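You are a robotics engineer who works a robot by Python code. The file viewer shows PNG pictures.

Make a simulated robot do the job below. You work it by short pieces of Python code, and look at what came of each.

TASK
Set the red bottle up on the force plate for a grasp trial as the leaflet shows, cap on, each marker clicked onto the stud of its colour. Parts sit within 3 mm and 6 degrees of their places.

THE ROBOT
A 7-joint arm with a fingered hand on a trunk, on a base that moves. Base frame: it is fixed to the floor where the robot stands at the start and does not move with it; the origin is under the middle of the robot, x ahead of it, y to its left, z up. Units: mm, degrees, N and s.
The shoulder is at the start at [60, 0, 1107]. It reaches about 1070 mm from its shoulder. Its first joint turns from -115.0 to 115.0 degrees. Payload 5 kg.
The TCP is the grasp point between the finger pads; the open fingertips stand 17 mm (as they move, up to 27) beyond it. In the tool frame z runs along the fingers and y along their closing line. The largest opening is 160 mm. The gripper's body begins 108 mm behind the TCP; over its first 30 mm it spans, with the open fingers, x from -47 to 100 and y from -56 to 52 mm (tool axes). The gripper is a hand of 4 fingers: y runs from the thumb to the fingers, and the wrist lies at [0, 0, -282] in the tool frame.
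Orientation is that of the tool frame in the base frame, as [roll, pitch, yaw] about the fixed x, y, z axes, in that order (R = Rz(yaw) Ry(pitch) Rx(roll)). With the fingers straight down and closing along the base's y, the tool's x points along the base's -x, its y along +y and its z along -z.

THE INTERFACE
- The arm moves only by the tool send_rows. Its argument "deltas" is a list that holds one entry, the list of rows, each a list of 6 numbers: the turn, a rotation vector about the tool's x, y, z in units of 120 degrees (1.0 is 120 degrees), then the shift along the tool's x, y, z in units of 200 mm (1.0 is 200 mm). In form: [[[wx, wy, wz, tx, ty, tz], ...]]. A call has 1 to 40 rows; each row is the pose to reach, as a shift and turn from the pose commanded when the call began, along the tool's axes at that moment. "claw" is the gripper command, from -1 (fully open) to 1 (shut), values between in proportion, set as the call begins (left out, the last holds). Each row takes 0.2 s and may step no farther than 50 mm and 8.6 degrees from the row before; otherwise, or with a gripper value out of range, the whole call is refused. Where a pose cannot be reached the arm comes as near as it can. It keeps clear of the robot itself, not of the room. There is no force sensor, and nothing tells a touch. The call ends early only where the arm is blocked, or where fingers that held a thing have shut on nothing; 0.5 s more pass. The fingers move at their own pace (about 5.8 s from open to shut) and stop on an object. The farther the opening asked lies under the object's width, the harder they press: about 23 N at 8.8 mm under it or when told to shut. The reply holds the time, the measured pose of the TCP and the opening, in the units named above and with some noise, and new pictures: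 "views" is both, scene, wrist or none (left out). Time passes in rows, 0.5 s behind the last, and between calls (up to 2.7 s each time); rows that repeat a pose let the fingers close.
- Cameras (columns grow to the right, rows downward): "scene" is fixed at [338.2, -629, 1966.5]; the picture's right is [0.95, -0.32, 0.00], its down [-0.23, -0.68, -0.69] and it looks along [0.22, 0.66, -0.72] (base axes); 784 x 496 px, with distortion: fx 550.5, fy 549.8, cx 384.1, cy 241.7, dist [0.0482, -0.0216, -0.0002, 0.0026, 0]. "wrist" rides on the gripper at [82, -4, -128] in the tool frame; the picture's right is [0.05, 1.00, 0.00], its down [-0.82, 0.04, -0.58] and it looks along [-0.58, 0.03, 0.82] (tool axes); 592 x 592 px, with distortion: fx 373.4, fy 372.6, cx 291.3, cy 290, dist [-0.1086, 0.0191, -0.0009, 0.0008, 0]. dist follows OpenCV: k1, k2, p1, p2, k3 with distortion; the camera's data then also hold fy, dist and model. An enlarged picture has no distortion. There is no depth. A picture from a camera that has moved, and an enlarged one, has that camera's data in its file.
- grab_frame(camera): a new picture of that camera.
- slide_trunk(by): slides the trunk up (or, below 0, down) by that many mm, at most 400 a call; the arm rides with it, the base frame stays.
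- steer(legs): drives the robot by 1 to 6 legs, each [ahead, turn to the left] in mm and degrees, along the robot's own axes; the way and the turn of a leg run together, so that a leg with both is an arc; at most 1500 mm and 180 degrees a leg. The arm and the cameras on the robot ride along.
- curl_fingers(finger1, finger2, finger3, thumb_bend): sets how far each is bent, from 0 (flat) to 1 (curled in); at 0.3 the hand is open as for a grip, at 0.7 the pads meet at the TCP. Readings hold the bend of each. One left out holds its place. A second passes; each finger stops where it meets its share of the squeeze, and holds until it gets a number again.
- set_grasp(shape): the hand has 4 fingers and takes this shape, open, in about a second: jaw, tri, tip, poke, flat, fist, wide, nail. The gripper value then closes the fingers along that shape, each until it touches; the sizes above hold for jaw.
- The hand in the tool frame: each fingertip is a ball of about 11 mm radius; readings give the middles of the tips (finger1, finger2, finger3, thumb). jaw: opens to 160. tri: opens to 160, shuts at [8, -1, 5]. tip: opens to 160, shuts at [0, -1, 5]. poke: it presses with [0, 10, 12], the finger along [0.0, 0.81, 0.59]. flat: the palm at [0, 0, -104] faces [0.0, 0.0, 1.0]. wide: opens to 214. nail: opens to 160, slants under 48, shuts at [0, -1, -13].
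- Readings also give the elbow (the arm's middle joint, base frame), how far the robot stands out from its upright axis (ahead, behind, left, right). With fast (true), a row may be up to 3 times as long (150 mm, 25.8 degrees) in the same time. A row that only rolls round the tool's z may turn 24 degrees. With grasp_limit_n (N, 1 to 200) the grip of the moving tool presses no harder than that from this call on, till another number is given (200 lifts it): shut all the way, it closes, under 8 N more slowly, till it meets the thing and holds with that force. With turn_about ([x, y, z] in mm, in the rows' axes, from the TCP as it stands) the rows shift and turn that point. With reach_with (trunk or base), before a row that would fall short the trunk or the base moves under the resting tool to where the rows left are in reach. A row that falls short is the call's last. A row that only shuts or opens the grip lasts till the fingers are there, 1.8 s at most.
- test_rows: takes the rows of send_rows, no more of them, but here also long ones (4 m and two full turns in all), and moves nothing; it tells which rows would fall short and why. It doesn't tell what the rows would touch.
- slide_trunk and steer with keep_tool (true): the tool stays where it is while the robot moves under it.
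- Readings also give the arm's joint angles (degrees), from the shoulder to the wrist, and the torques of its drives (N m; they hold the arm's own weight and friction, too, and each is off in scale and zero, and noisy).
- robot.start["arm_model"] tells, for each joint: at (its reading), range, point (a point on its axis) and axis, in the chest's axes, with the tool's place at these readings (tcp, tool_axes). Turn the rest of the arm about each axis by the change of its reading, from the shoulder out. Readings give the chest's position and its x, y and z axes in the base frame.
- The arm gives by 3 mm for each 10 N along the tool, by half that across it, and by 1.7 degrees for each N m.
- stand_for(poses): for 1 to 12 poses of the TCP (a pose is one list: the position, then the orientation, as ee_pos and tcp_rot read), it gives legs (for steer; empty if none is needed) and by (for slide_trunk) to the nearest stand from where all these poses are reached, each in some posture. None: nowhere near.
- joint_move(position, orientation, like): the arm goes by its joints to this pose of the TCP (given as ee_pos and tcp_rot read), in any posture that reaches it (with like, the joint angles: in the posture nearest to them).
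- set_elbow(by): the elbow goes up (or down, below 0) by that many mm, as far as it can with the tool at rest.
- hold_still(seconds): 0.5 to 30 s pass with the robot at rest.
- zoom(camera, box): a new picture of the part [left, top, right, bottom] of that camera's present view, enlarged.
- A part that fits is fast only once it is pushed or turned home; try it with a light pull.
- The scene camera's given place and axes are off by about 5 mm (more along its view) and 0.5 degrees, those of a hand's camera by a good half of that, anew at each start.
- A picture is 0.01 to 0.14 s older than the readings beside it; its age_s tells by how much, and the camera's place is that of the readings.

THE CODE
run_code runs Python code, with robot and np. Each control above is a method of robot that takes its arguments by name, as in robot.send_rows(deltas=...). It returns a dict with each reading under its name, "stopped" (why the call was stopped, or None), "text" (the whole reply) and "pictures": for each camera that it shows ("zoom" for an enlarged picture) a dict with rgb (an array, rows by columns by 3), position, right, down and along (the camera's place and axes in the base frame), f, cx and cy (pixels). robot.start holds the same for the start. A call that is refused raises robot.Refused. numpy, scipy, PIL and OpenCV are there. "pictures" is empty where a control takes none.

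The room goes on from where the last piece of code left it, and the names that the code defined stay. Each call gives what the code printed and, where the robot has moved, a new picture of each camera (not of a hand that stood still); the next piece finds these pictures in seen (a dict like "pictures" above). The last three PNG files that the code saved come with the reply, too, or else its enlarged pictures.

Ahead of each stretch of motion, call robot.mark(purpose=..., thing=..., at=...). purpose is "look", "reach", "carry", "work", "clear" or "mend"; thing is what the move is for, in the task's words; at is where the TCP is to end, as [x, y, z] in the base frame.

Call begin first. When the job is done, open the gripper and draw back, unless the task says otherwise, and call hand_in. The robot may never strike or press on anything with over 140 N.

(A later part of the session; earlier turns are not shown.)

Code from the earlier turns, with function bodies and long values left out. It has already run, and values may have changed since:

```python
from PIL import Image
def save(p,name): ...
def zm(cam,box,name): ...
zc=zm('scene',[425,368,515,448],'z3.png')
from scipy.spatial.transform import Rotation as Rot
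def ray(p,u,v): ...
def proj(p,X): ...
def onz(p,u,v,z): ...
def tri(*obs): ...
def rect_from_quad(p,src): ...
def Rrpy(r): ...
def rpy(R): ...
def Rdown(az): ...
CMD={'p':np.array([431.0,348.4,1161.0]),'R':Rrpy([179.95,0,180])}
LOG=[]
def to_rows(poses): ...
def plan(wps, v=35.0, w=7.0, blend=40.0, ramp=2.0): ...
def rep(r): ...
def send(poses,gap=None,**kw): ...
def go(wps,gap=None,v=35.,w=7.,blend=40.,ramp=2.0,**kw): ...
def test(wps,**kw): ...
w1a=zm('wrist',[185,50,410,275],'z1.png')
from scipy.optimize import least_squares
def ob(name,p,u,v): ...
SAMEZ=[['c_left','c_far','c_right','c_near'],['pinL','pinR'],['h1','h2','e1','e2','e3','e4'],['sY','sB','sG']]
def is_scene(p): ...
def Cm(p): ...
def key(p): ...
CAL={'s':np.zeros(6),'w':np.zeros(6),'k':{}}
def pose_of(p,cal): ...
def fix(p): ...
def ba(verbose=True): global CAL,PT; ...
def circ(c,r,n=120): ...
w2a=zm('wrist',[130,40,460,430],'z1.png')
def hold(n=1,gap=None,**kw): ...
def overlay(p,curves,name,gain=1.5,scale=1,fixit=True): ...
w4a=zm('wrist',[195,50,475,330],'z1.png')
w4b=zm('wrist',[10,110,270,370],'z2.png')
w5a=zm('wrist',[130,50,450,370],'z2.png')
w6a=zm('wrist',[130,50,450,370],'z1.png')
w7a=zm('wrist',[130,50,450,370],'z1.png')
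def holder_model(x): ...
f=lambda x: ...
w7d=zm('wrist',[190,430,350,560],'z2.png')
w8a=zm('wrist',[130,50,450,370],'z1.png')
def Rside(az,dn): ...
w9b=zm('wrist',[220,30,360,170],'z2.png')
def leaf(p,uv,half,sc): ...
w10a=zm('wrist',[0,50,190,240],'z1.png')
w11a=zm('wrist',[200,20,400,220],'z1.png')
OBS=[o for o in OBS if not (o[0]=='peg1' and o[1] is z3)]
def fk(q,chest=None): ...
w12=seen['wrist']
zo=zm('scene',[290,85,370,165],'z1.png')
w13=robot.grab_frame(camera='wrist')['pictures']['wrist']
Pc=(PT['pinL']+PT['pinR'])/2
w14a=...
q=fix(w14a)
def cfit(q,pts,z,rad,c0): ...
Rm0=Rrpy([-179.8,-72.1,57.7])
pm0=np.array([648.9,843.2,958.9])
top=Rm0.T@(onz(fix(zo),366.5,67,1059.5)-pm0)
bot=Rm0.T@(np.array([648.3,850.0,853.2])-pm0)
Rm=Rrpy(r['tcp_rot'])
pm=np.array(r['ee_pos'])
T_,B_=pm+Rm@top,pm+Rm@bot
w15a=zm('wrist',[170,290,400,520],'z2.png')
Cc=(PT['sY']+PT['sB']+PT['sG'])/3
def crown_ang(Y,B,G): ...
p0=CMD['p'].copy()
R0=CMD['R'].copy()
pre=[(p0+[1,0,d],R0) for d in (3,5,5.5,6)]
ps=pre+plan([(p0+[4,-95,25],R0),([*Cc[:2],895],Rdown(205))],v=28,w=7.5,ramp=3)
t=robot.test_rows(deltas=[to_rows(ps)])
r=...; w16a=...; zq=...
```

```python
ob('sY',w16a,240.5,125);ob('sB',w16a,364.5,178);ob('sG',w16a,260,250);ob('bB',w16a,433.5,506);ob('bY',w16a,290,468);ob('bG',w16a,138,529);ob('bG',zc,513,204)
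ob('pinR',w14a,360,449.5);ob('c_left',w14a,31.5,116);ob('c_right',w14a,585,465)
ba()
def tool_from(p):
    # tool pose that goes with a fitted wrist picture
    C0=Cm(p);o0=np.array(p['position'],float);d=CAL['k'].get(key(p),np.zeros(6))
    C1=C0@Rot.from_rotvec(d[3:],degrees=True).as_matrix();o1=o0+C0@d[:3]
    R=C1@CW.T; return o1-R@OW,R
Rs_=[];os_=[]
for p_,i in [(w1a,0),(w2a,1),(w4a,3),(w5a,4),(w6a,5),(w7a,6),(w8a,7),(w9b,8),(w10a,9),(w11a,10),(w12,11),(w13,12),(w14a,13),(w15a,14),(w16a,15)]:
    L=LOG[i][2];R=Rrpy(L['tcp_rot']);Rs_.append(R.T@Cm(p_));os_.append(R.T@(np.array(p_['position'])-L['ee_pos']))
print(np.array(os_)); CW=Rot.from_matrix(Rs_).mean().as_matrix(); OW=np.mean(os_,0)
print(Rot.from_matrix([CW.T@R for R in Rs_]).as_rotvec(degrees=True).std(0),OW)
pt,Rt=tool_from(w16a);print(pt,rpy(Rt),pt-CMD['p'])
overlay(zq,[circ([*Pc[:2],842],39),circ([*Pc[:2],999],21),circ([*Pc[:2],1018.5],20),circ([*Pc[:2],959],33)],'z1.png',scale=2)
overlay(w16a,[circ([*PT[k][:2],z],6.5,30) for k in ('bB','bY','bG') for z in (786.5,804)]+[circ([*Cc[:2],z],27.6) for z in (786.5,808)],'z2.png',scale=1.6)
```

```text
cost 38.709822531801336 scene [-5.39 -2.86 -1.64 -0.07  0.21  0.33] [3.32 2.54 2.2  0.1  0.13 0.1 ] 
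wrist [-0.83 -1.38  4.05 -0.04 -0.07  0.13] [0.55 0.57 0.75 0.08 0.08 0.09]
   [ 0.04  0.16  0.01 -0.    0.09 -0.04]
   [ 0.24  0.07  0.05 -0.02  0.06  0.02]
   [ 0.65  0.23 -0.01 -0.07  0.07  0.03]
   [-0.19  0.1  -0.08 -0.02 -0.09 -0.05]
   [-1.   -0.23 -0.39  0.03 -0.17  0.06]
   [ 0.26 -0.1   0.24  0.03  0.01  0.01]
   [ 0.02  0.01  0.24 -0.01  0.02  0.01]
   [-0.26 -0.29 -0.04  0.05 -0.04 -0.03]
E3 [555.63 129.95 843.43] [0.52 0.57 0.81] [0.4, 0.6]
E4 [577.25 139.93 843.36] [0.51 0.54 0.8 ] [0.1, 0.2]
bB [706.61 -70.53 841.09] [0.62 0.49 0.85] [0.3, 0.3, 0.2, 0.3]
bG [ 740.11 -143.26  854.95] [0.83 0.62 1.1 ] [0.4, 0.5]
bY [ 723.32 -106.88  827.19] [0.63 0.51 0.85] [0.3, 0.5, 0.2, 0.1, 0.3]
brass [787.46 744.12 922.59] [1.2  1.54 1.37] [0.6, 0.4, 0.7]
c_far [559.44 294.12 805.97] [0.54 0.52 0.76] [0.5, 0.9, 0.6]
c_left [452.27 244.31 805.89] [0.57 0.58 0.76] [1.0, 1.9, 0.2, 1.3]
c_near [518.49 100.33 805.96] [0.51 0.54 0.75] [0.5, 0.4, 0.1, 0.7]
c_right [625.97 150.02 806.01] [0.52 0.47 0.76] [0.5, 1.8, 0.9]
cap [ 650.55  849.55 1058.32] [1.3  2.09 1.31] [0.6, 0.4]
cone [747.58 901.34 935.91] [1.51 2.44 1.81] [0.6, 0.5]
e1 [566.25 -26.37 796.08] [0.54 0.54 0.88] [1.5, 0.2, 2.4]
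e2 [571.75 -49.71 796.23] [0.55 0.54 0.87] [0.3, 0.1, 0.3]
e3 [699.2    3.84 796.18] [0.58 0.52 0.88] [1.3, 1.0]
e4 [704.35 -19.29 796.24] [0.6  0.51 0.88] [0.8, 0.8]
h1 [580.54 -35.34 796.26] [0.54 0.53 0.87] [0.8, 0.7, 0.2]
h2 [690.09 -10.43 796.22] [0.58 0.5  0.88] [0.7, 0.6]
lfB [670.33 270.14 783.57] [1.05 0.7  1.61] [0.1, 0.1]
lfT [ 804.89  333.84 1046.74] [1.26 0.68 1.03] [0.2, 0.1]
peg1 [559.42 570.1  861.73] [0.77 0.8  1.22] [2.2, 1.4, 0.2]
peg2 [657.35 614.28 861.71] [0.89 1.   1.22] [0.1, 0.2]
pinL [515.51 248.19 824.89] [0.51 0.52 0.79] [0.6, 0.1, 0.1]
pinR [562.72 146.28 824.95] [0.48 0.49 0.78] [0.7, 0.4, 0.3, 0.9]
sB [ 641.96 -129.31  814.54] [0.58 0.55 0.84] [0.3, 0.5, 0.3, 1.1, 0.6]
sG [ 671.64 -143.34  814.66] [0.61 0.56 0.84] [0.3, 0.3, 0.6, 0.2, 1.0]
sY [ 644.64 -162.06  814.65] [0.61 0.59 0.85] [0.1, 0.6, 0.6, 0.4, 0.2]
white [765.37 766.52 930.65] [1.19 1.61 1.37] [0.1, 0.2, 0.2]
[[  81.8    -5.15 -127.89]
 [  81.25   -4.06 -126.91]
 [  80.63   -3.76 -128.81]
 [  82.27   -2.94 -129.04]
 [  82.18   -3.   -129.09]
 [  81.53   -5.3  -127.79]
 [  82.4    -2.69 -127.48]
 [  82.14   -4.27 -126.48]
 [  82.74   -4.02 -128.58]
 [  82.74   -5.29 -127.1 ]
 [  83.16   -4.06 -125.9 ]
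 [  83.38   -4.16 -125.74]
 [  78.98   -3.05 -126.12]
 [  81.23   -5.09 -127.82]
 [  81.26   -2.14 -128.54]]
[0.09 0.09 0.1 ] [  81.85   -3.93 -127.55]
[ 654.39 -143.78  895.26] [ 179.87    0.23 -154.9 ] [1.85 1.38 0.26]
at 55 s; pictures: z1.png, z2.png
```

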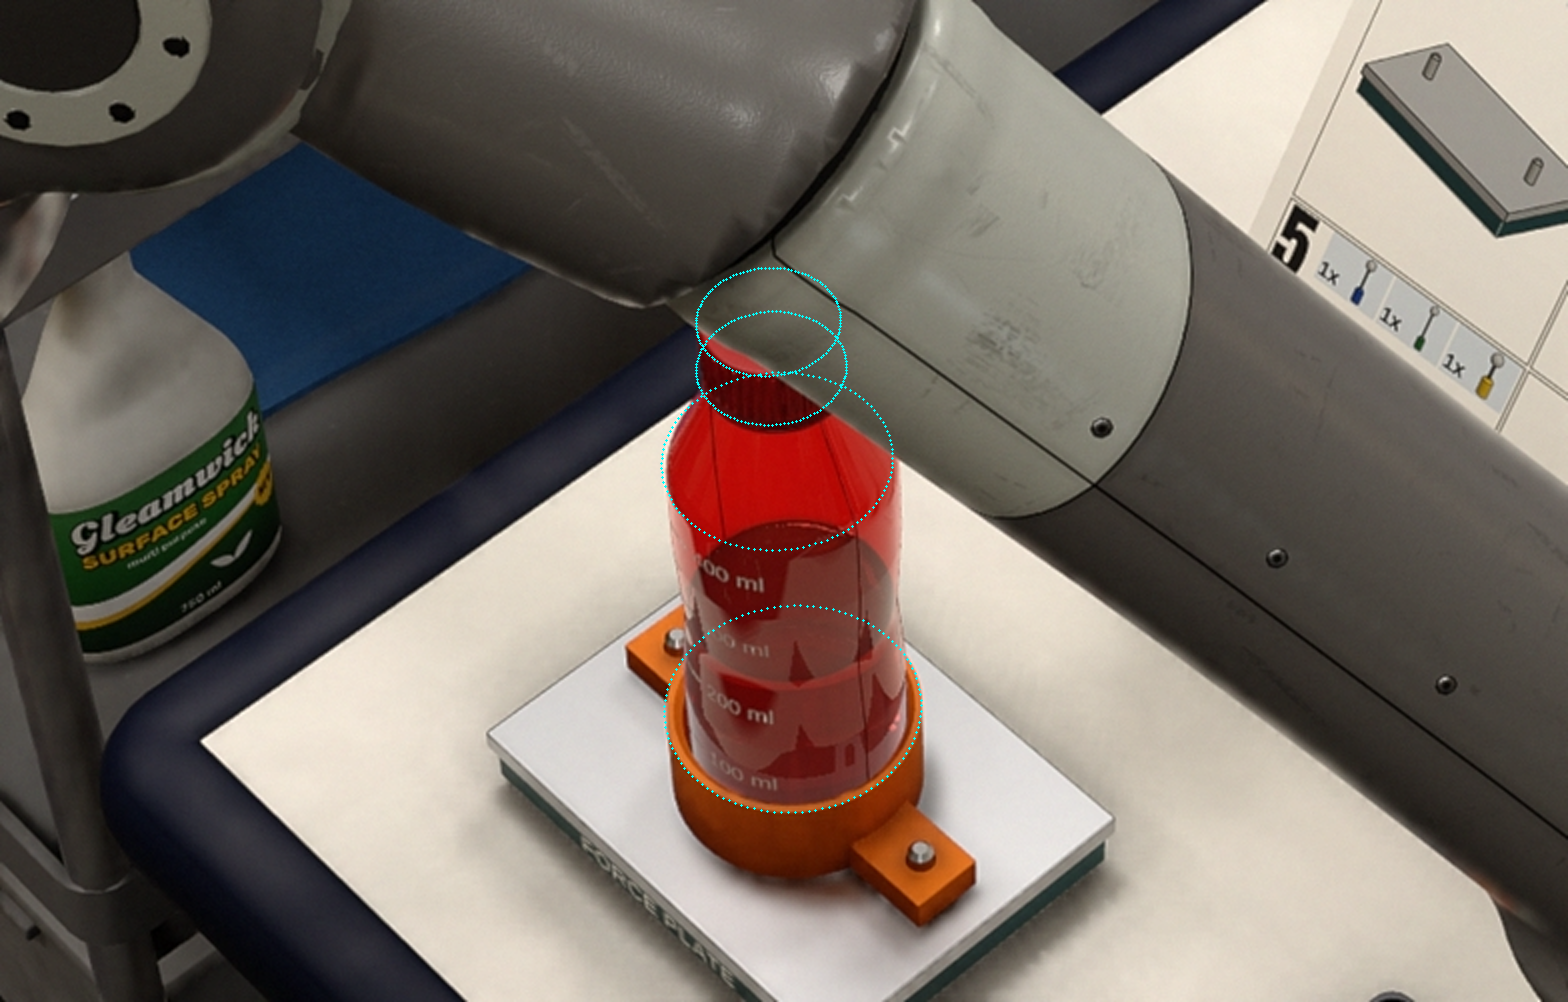

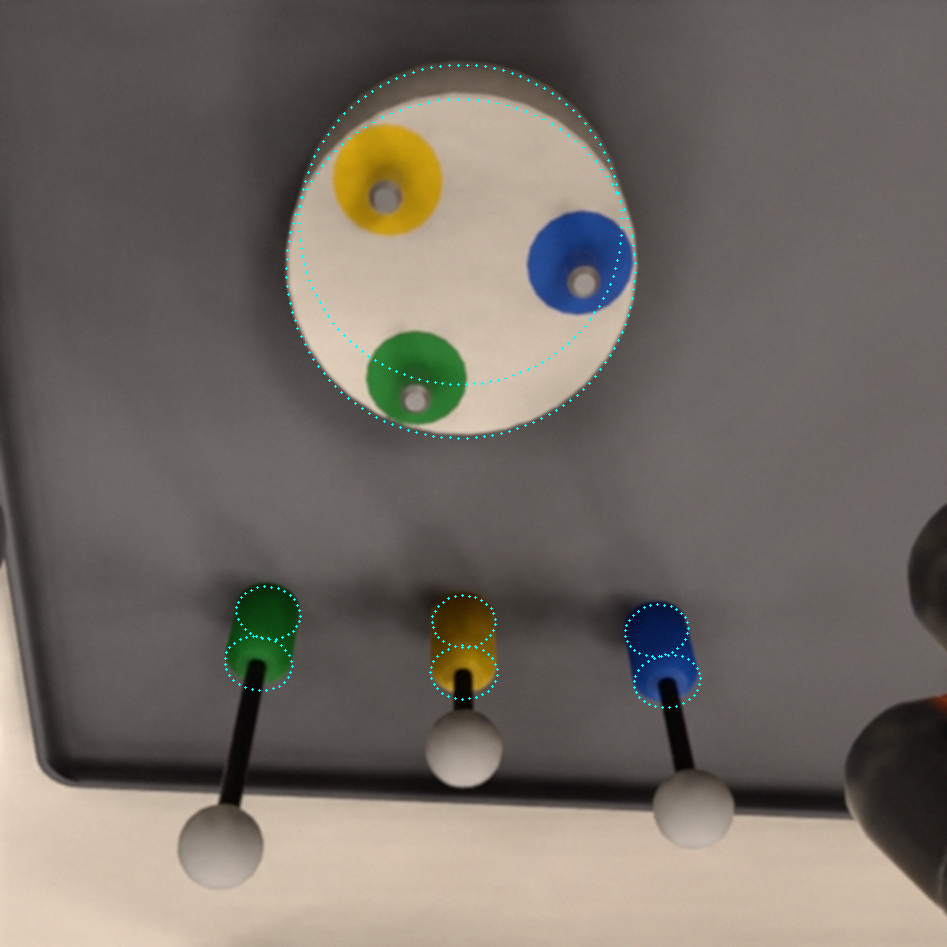

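```python
import inspect
KS=np.array([.7,.7,.7,.1,.1,.1])
def ba(verbose=True,show=None):
    global CAL,PT
    names=sorted({o[0] for o in OBS}); keys=sorted({key(o[1]) for o in OBS if not is_scene(o[1])})
    X0=np.array([tri(*[(p,u,v) for n,p,u,v in OBS if n==nm])[0] for nm in names])
    pre=[]
    for n,p,u,v in OBS:
        o,d=ray(p,u,v); c=np.linalg.solve(np.stack([p['right'],p['down'],p['along']],1),d); pre.append((names.index(n),p,c[:2]/c[2],min(p['f'],4000 if is_scene(p) else 900),key(p)))
    def unpack(x):
        cal={'s':x[:6],'w':x[6:12],'k':{k:x[12+6*i:18+6*i] for i,k in enumerate(keys)}}
        return cal,x[12+6*len(keys):].reshape(-1,3)
    def res(x):
        cal,X=unpack(x); r=[]; cache={}
        for i,p,xy,f,k in pre:
            if k not in cache: cache[k]=pose_of(p,cal)
            o,C=cache[k]; c=C.T@(X[i]-o); r+=list((c[:2]/c[2]-xy)*f/0.7)
        r+=list(cal['s']/[5,5,8,.5,.5,.5])+list(cal['w']/[2.5,2.5,4,.3,.3,.3])
        for k in keys: r+=list(cal['k'][k]/KS)
        for g in SAMEZ:
            z=np.array([X[names.index(n),2] for n in g]); r+=list((z-z.mean())/0.15)
        return np.array(r)
    s=least_squares(res,np.concatenate([np.zeros(12+6*len(keys)),X0.ravel()]),loss='soft_l1',f_scale=2)
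    CAL,X=unpack(s.x); PT=dict(zip(names,X)); sd=np.sqrt(np.diag(np.linalg.inv(s.jac.T@s.jac)))
    print('cost',s.cost,'scene',CAL['s'],sd[:6],'\nwrist',CAL['w'],sd[6:12])
    for i,n in enumerate(names):
        if (verbose and show is None) or (show and n in show): print(n,PT[n],sd[12+6*len(keys)+3*i:][:3],[np.round(np.linalg.norm(s.fun[2*j:2*j+2])*.7,1).item() for j,o in enumerate(OBS) if o[0]==n])
ba(show=['sY','sB','sG','bB','bY','bG','pinL','pinR'])
Cc=(PT['sY']+PT['sB']+PT['sG'])/3
pt,Rt=tool_from(w16a);print(pt-CMD['p'])
Rg=Rdown(205); pg=np.array([*Cc[:2],805.7])-Rg@[0,-3.5,0]-[1.6,0.6,0]
robot.mark(purpose='reach',thing='marker crown',at=list(pg))
r=go([(pg,Rg)],gap=80,v=16)
zr=zm('scene',[300,225,410,345],'z1.png')
```

```text
cost 38.01825758889047 scene [-4.84 -2.63 -2.28 -0.06  0.18  0.34] [3.03 2.43 2.64 0.09 0.12 0.1 ] 
wrist [-1.12 -1.09  3.81  0.03 -0.03  0.13] [0.71 0.66 1.08 0.09 0.08 0.11]
bB [706.62 -70.65 840.91] [0.77 0.68 1.08] [0.3, 0.2, 0.1, 0.3]
bG [ 740.13 -143.43  854.81] [0.92 0.8  1.23] [0.3, 0.4]
bY [ 723.36 -107.    826.94] [0.8  0.71 1.09] [0.3, 0.5, 0.2, 0.1, 0.4]
pinL [515.42 248.12 824.86] [0.69 0.67 1.03] [0.4, 0.1, 0.1]
pinR [562.59 146.18 824.92] [0.65 0.64 1.02] [0.6, 0.3, 0.1, 0.4]
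sB [ 641.98 -129.48  814.37] [0.78 0.76 1.1 ] [0.3, 0.4, 0.3, 0.8, 0.4]
sG [ 671.65 -143.49  814.48] [0.8  0.77 1.1 ] [0.2, 0.3, 0.6, 0.1, 1.0]
sY [ 644.65 -162.25  814.46] [0.81 0.81 1.1 ] [0.1, 0.5, 0.5, 0.2, 0.2]
[1.84 1.35 0.02]
t 57.1 stopped None ee [652.0, -141.0, 806.0] [179.7, 0.2, -154.9] err [2.32 1.5  0.3 ] [ 0.36 -0.05  0.1 ] gap 79.9
   tips [[30.3, 50.2, 6.0], [0.1, 51.5, 5.9], [-29.7, 49.6, 5.5], [0.6, -53.2, 4.7]] q [42.8, 40.9, -9.9, 102.4, -0.3, 43.9, -155.8] tq [-0.55, -30.99, -3.27, -8.46, 0.16, 0.27, -0.15]
at 57 s; pictures: scene, wrist, z1.png
```

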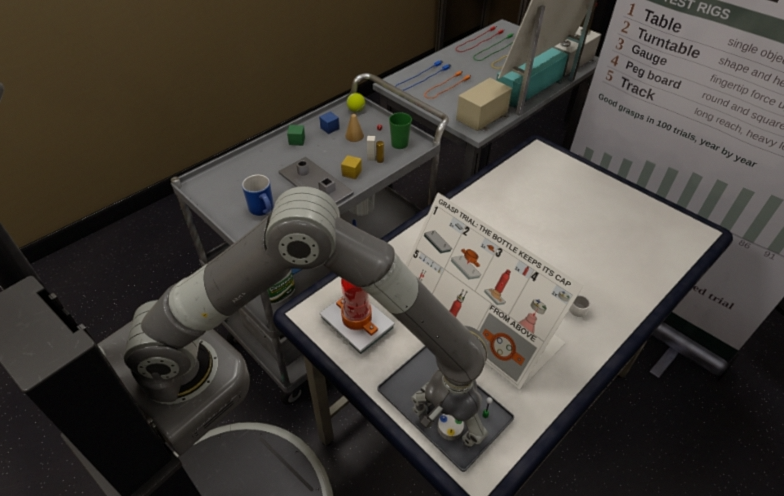

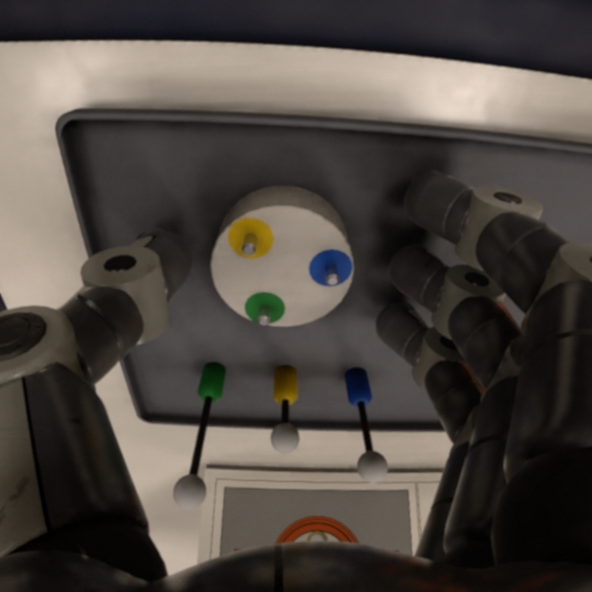

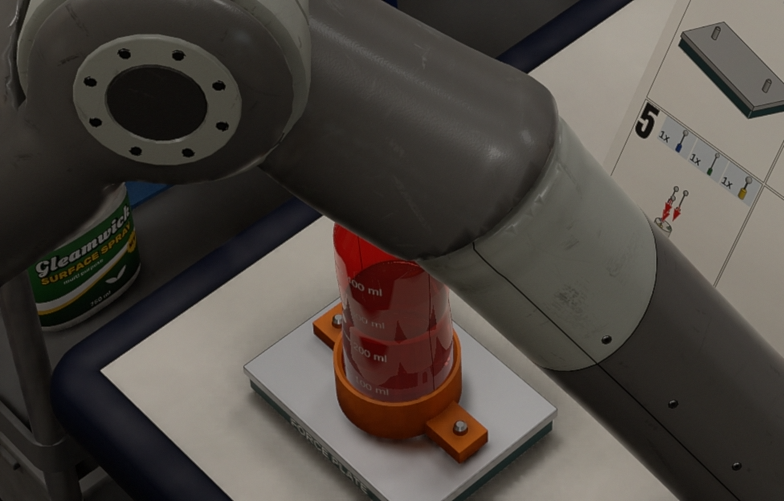

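```python
w17a=zm('wrist',[190,160,380,350],'z1.png')
w17b=zm('wrist',[160,310,400,550],'z2.png')
r=hold(1,gap=0,grasp_limit_n=20)
w18a=zm('wrist',[190,160,380,350],'z3.png')
```

```text
t 60.2 stopped None ee [652.0, -141.0, 806.2] [179.7, 0.3, -154.9] err [2.32 1.5  0.5 ] [ 0.4  -0.14  0.1 ] gap 38.4
   tips [[29.7, 19.9, 5.8], [-0.1, 35.8, 5.8], [-29.7, 16.5, 5.8], [0.5, -36.5, 4.1]] q [42.8, 40.8, -9.9, 102.4, -0.3, 43.9, -155.9] tq [-0.96, -30.7, -3.55, -8.98, 0.06, 0.29, -0.09]
at 60 s; pictures: scene, wrist, z1.png, z2.png, z3.png
```

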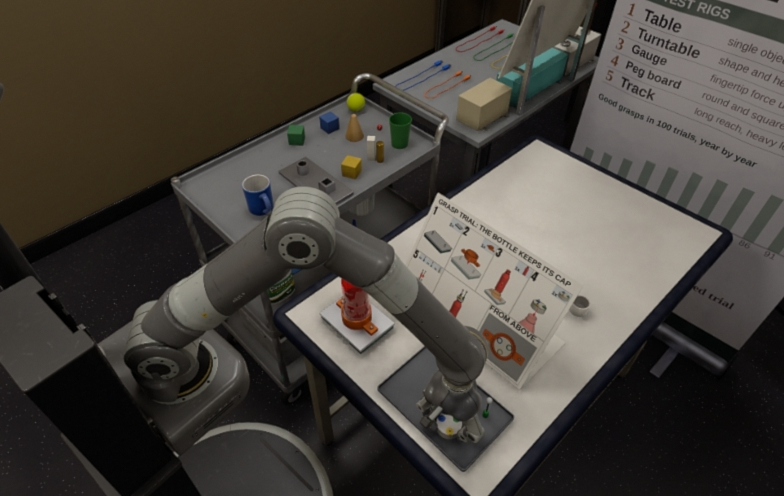

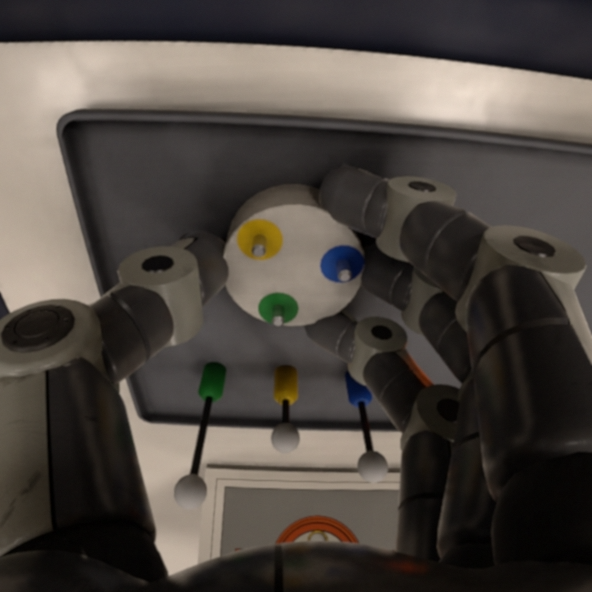

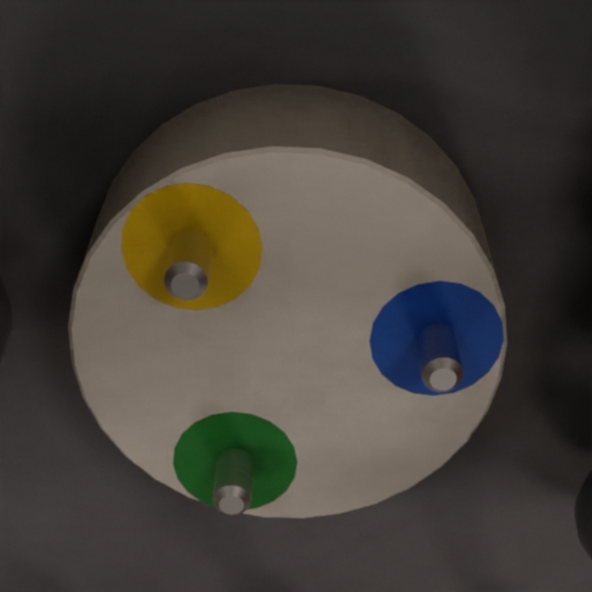

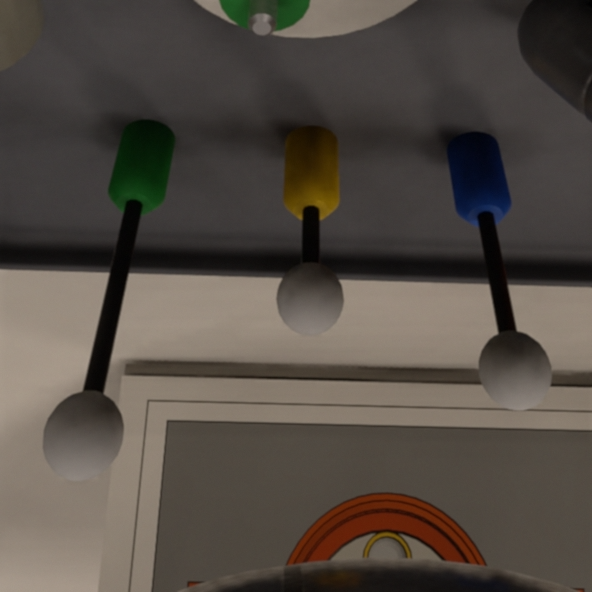

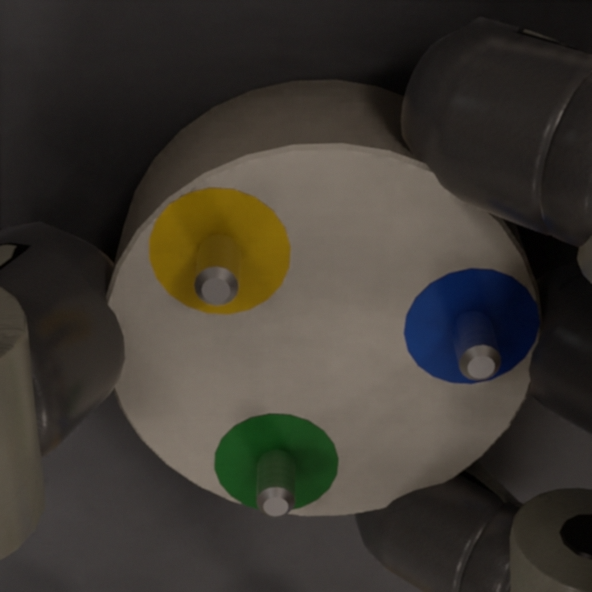

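```python
ob('sY',w17a,185.5,285);ob('sB',w17a,443,379.5);ob('sG',w17a,231.5,505.5);ob('bB',w17b,515.5,370.5);ob('bY',w17b,310,298);ob('bG',w17b,83,435)
ba(show=['sY','sB','sG','bB','bY','bG','pinL','pinR'])
pt,Rt=tool_from(w17a);print('off',pt-CMD['p'])
def in_tool(p):
    # picture p as a camera in the tool frame
    d=CAL['w'];C=CW@Rot.from_rotvec(d[3:],degrees=True).as_matrix();q=dict(p);q.update(position=OW+CW@d[:3],right=C[:,0],down=C[:,1],along=C[:,2]);return q
def crown_pts(x,R0=np.eye(3)):
    R=Rot.from_rotvec(x[3:6],degrees=True).as_matrix()@R0
    m=np.array([[19*np.cos(np.radians(a)),19*np.sin(np.radians(a)),z] for z in (0,-8.3) for a in (0,-120,120)])
    return x[:3]+m@R.T,R
def crown_in_hand(p,uv):
    R0=Rdown(205).T@Rot.from_euler('z',245,degrees=True).as_matrix();q=in_tool(p)
    s=least_squares(lambda x:(proj(q,crown_pts(x,R0)[0])-uv).ravel(),[0,0,-8,0,0,0]);print(s.x,np.abs(s.fun).max());return s.x[:3],crown_pts(s.x,R0)[1]
c0,Rc0=crown_in_hand(w17a,np.array([(185.5,285),(443,379.5),(231.5,505.5),(192,246),(436.5,338),(235,460)]))
c1,Rc1=crown_in_hand(w18a,np.array([(216,290),(481,367.5),(275.5,506.5),(220,250),(471.5,326),(276,461)]))
Pc=(PT['pinL']+PT['pinR'])/2; pang=np.degrees(np.arctan2(*(PT['pinL']-PT['pinR'])[1::-1]))
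yd=Rdown(205)@Rc1[:,0]; ya=np.degrees(np.arctan2(yd[1],yd[0]))%360
azp=205+(pang+90-ya); print(ya,pang,azp)
Rp=Rdown(azp); pp=np.array([*Pc[:2],1068])-Rp@[c1[0],c1[1],0]-[1,0,0]
wp=[(CMD['p']+[0,0,90],CMD['R']),([572,95,1085],Rdown(azp+8)),(pp,Rp)]
t=test(wp,v=30,ramp=3)
if 'every row is in reach' in t['text']:
    robot.mark(purpose='carry',thing='marker crown',at=list(pp))
    r=go(wp,v=30,ramp=3)
    zs=zm('scene',[305,220,405,300],'z1.png')
    w19a=zm('wrist',[190,160,380,350],'z2.png')
    w19b=zm('wrist',[170,0,420,250],'z3.png')
```

```text
cost 42.30610800195464 scene [-4.34 -3.28 -2.59 -0.09  0.17  0.32] [3.   2.41 2.54 0.09 0.12 0.1 ] 
wrist [-0.95 -1.14  3.98  0.01 -0.04  0.08] [0.7  0.65 1.07 0.09 0.08 0.1 ]
bB [707.01 -70.66 840.83] [0.72 0.65 1.02] [0.4, 0.2, 0.2, 0.3, 0.2]
bG [ 740.59 -143.59  854.71] [0.82 0.72 1.06] [0.2, 0.8, 0.4]
bY [ 723.91 -107.08  826.64] [0.75 0.68 1.04] [0.3, 0.3, 0.4, 0.3, 0.6, 0.6]
pinL [515.61 248.12 824.62] [0.67 0.67 1.  ] [0.4, 0.1, 0.1]
pinR [562.84 146.19 824.68] [0.62 0.63 1.  ] [0.6, 0.3, 0.1, 0.4]
sB [ 642.35 -129.52  814.39] [0.74 0.73 1.06] [0.5, 0.4, 0.3, 0.8, 0.4, 0.4]
sG [ 672.09 -143.56  814.49] [0.76 0.73 1.06] [0.1, 0.1, 0.3, 0.1, 1.3, 0.6]
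sY [ 645.02 -162.34  814.43] [0.77 0.76 1.07] [0.2, 0.6, 0.4, 0.4, 0.2, 0.3]
off [ 2.69  1.81 -0.59]
[  1.95  -4.3  -10.17   0.58   1.3    0.6 ] 3.5104158795817852
[  2.84   0.18 -10.73   1.35   1.75  -3.32] 3.134321374066303
248.32487578667684 114.86326114156168 161.53838535488484
20 every row is in reach
fingertips at the last pose, as now bent (base frame): [[519.0, 224.0, 1062.0], [553.0, 230.0, 1062.0], [576.0, 203.0, 1062.0], [530.0, 161.0, 1064.0]]
t 64.7 stopped None ee [541.7, 197.7, 1067.5] [179.7, 0.0, 161.5] err [ 0.84  1.62 -0.5 ] [ 0.28 -0.1  -0.04] gap 38.3
   tips [[29.7, 17.5, 5.3], [-0.1, 35.0, 6.4], [-29.7, 16.5, 5.8], [0.5, -36.5, 4.1]] q [6.4, 2.8, -4.0, 114.1, -20.2, 74.0, -72.8] tq [-0.5, -17.79, -1.53, -12.33, 0.18, 0.24, -0.15]
at 65 s; pictures: scene, wrist, z1.png, z2.png, z3.png
```

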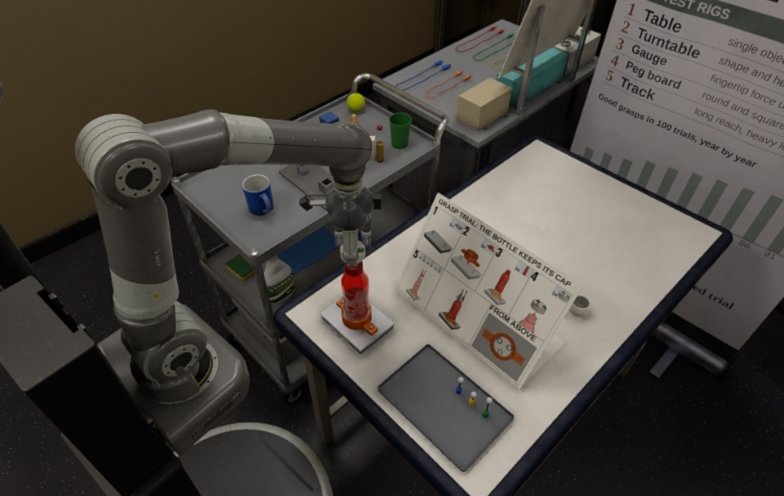

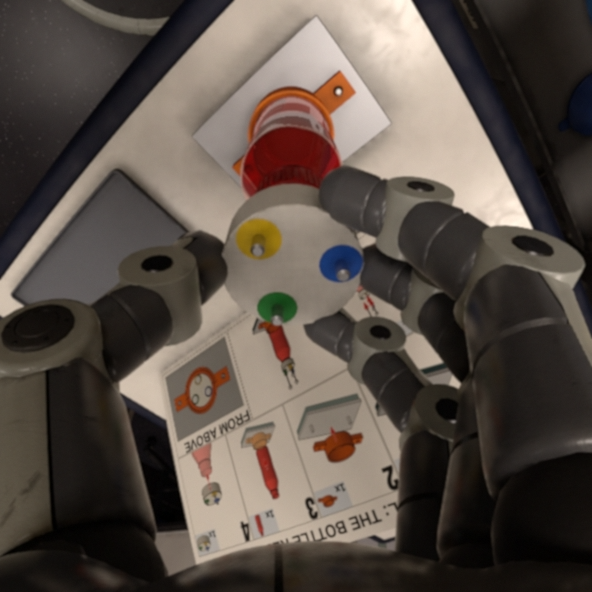

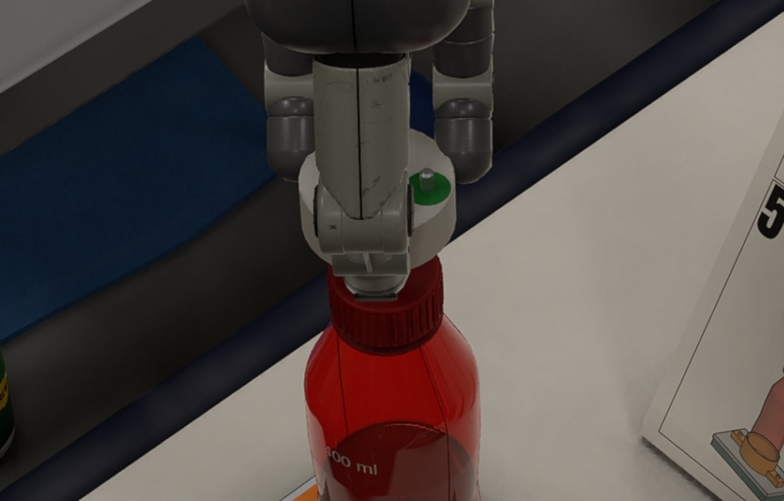

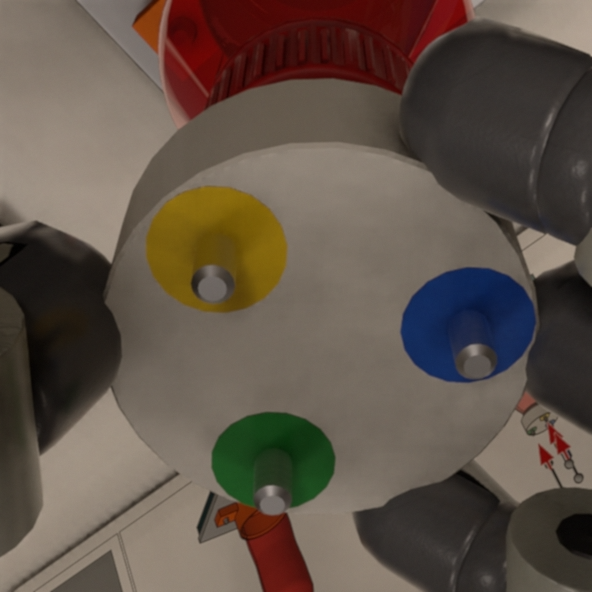

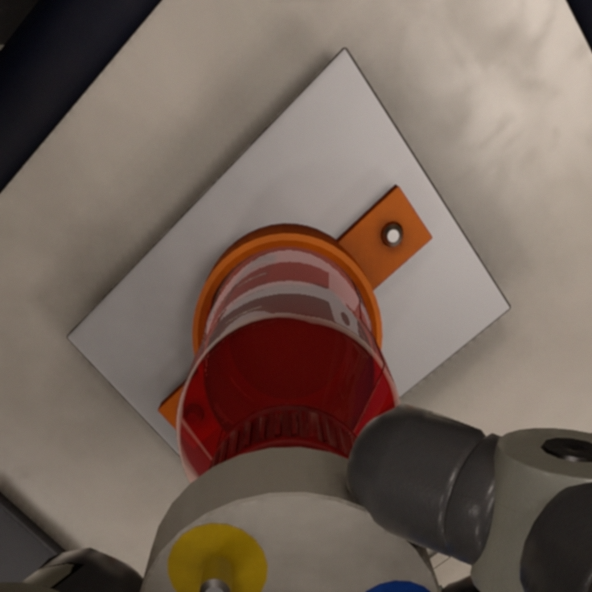

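```python
ob('pinL',w19b,393,236);ob('c_left',w19b,344.5,49);ob('c_near',w19b,69,337.5);ob('c_far',w19b,509,306)
ob('hG',w19a,273,506);ob('hG',zs,426.5,172.5);ob('hGd',w19a,273,460);ob('hGd',zs,427,187)
ba(show=['pinL','pinR','hG','hGd'])
Pc=(PT['pinL']+PT['pinR'])/2
uv=np.array([(212.5,289),(477.5,366.5),(273,506),(216.5,249),(468,324.5),(273,460)])
def crown_pts(x,R0=np.eye(3),h=8.3):
    R=Rot.from_rotvec(x[3:6],degrees=True).as_matrix()@R0
    m=np.array([[19*np.cos(np.radians(a)),19*np.sin(np.radians(a)),z] for z in (0,-h) for a in (0,-120,120)])
    return x[:3]+m@R.T,R
def ell_center(q,c,R,rad):
    a=np.linspace(0,2*np.pi,72,endpoint=False);u=proj(q,c+rad*(np.outer(np.cos(a),R[:,0])+np.outer(np.sin(a),R[:,1])));return (u.min(0)+u.max(0))/2
def crown_fit(q,uv,x0,az,h=None):
    R0=Rot.from_euler('z',az,degrees=True).as_matrix()
    def f(x):
        P,R=crown_pts(x,R0,x[6]); return np.concatenate([(proj(q,P[:3])-uv[:3]).ravel()]+[ell_center(q,P[i],R,8.5)-uv[i] for i in (3,4,5)])
    s=least_squares(f,[*x0,0,0,0,8.3]);print(s.x,np.abs(s.fun).max());return s.x
crown_fit(fix(w17a),np.array([(185.5,285),(443,379.5),(231.5,505.5),(192,246),(436.5,338),(235,460)]),Cc,244.8)
x=crown_fit(fix(w19a),uv,[*Pc[:2],1078],204.86)
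# cap: lower rim in the wrist picture, sides in the scene picture
def capres(x):
    o=[np.linalg.norm(onz(fix(w19a),u,v,x[2])[:2]-x[:2])-21.2 for u,v in [(320,20),(260,33),(228,62),(380,33),(405,52)]]
    o+=[np.linalg.norm(onz(fix(zs),u,v,x[2])[:2]-x[:2])-21.2 for u,v in [(387,349),(443,303),(331,303)]]
    return o
s=least_squares(capres,[*Pc[:2],997]);print(s.x,s.fun,Pc)
cv=[circ([*Pc[:2],z],r_) for z,r_ in [(1017,20.5),(997,21.2),(993,21.3),(955,33)]]+[circ(x[:3]-[0,0,h],27.6) for h in (9,30)]
overlay(zs,cv,'z1.png',scale=2,gain=2.2);overlay(w19a,cv,'z2.png',scale=1.6,gain=2)
```

```text
cost 49.79254016373841 scene [-5.2  -2.8  -1.72 -0.08  0.2   0.28] [2.93 2.11 2.44 0.08 0.12 0.09] 
wrist [-0.84 -0.93  4.01  0.01 -0.05  0.06] [0.69 0.62 1.05 0.08 0.07 0.1 ]
hG [ 555.23  185.58 1077.66] [0.77 0.68 1.11] [0.5, 1.3]
hGd [ 554.53  185.67 1069.03] [0.76 0.68 1.12] [0.6, 1.6]
pinL [515.73 247.92 824.65] [0.66 0.64 0.98] [0.4, 0.2, 0.2, 0.4]
pinR [562.96 146.11 824.71] [0.62 0.62 0.98] [0.6, 0.3, 0.1, 0.4]
[ 653.18 -145.02  814.74    0.19   -0.2    -0.14    9.15] 0.4526506288300425
[ 538.6   196.79 1078.99   -0.65    0.34    0.21    9.17] 0.48627645732022984
[539.92 197.29 997.56] [ 0.02  0.57  0.27  0.22  0.06 -0.43  0.28 -0.66] [539.34 197.02 824.68]
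at 65 s; pictures: z1.png, z2.png
```

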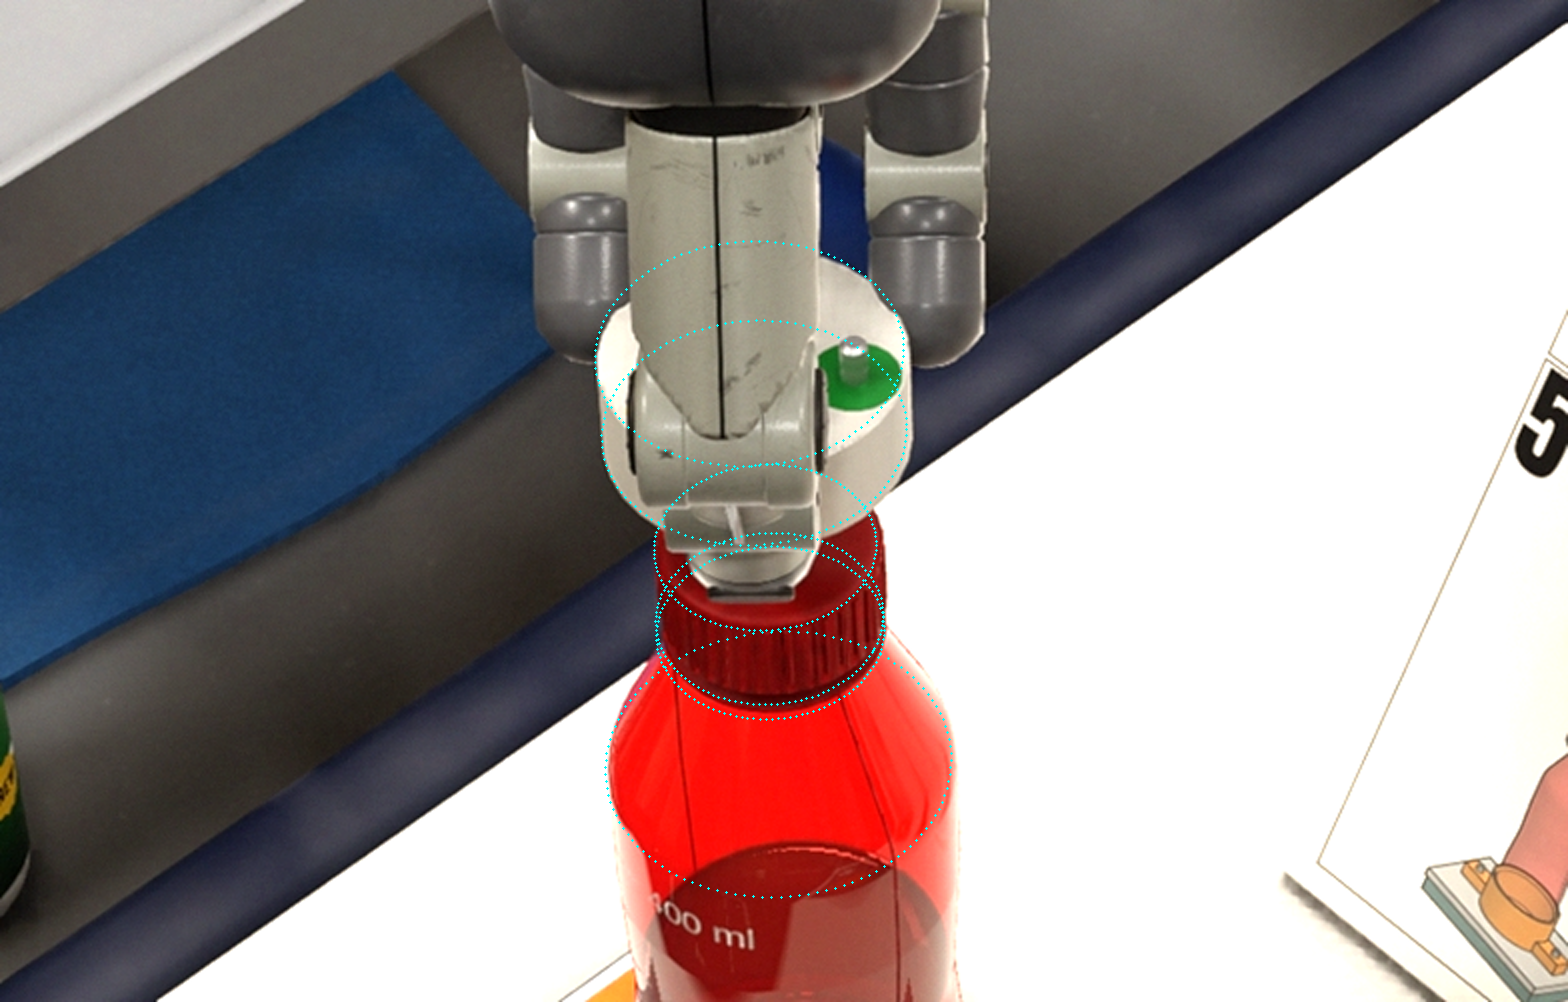

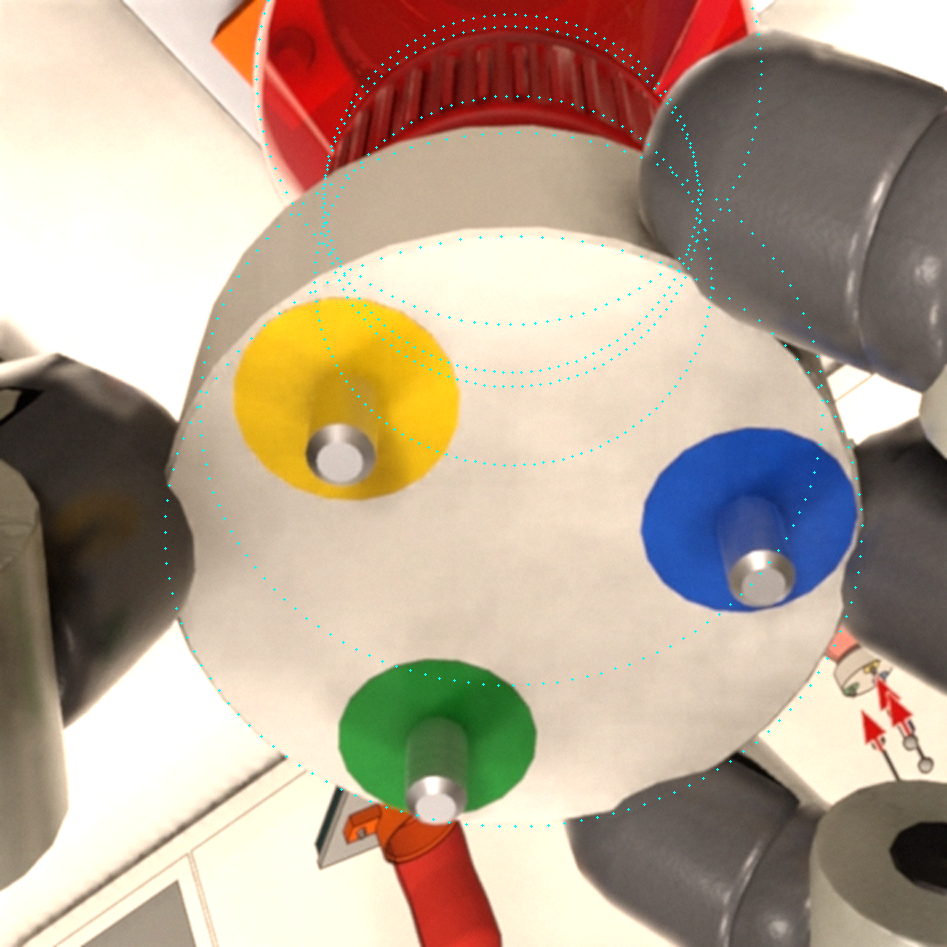

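```python
p0=CMD['p']+[1.1,0.5,0]; Rp=Rot.from_rotvec([0.6,-0.4,-0.2],degrees=True).as_matrix()@CMD['R']
robot.mark(purpose='carry',thing='marker crown',at=list(p0-[0,0,48]))
r=send([(p0-[0,0,d],Rp) for d in (5,13,20,25,28,31,34,38,42,45,48)])
zt=zm('scene',[305,220,405,300],'z1.png')
w20a=zm('wrist',[190,160,380,350],'z2.png')
```

```text
t 67.3 stopped None ee [543.5, 196.0, 1022.1] [179.0, 0.2, 161.6] err [ 1.54 -0.58  2.1 ] [ 0.28 -0.11  0.26] gap 38.3
   tips [[29.7, 17.5, 5.3], [-0.1, 35.0, 6.4], [-29.7, 16.5, 5.8], [0.5, -36.5, 4.1]] q [6.7, 5.8, -4.1, 117.9, -16.5, 65.3, -70.9] tq [-0.71, -15.92, -1.25, -9.79, 0.14, 0.27, -0.15]
at 67 s; pictures: scene, wrist, z1.png, z2.png
```

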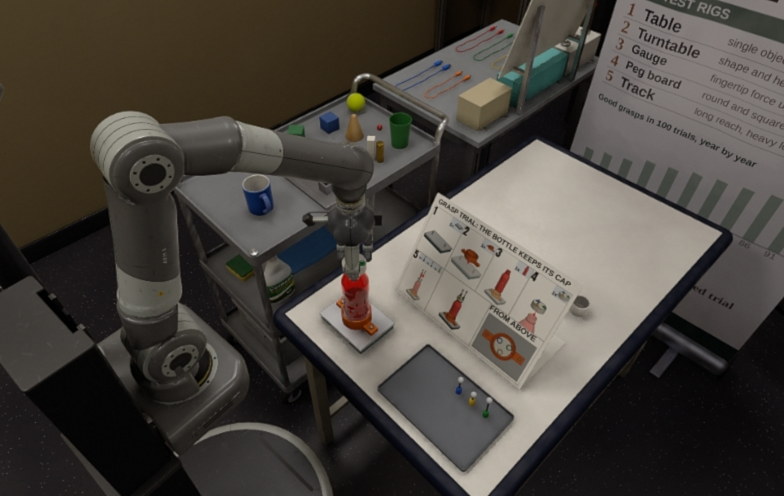

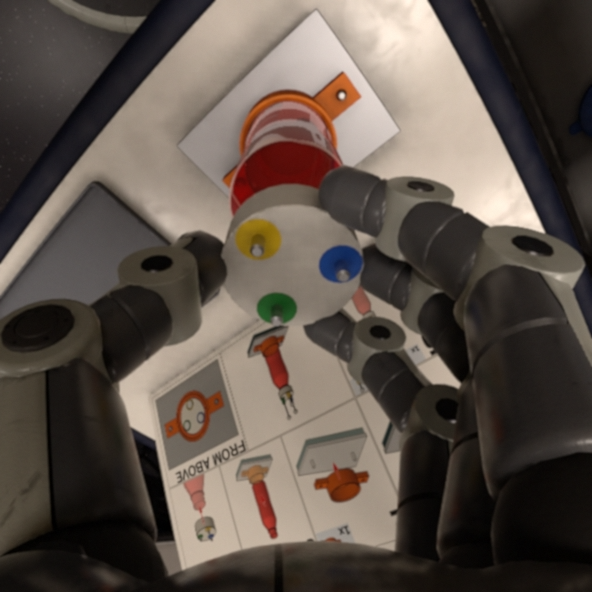

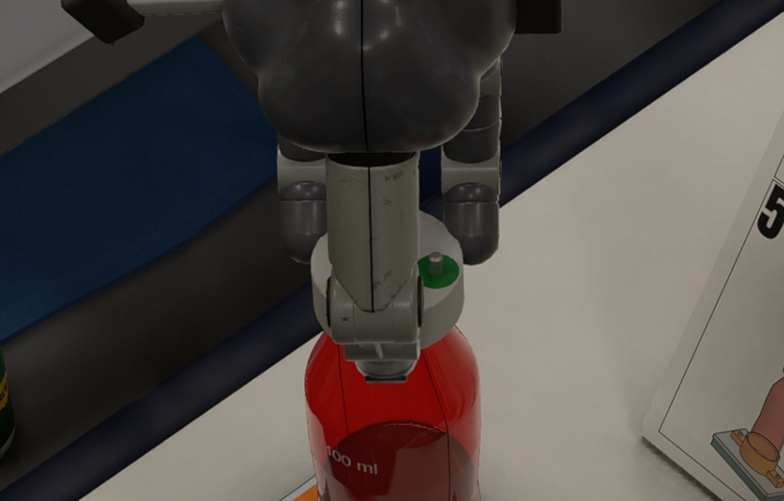

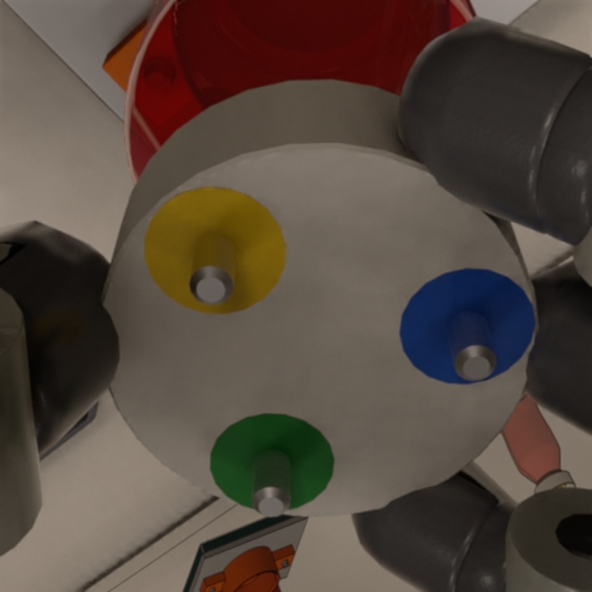

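```python
p0=CMD['p'].copy()
robot.mark(purpose='work',thing='marker crown',at=list(p0-[0,0,6]))
r=send([(p0-[0,0,d],CMD['R']) for d in (2,4,6)],gap=0,grasp_limit_n=200)
zu=zm('scene',[305,220,405,300],'z1.png')
w21a=zm('wrist',[190,160,380,350],'z2.png')
w21b=zm('wrist',[165,0,415,250],'z3.png')
def side(ps,box,name,sc=4,gain=2.0):
    l,t,r_,b=box
    im=np.hstack([np.asarray(p['rgb'])[t:b,l:r_] for p in ps]).astype(float)
    Image.fromarray(np.clip(im*gain,0,255).astype('uint8')).resize((int(im.shape[1]*sc),int(im.shape[0]*sc)),Image.BICUBIC).save(name)
side([zt,zu],(290,210,490,410),'z1.png')
```

```text
t 68.1 stopped None ee [542.9, 196.1, 1022.2] [179.0, 0.3, 161.6] err [ 0.94 -0.48  8.2 ] [ 0.25 -0.2   0.26] gap 38.7
   tips [[29.3, 18.1, 4.1], [-0.1, 35.0, 6.4], [-30.8, 16.2, 5.9], [0.5, -36.5, 4.1]] q [6.7, 5.9, -4.1, 118.0, -16.4, 64.7, -70.8] tq [-0.91, -9.2, -1.22, -5.53, 0.16, -0.01, -0.05]
at 68 s; pictures: scene, wrist, z2.png, z3.png, z1.png
```

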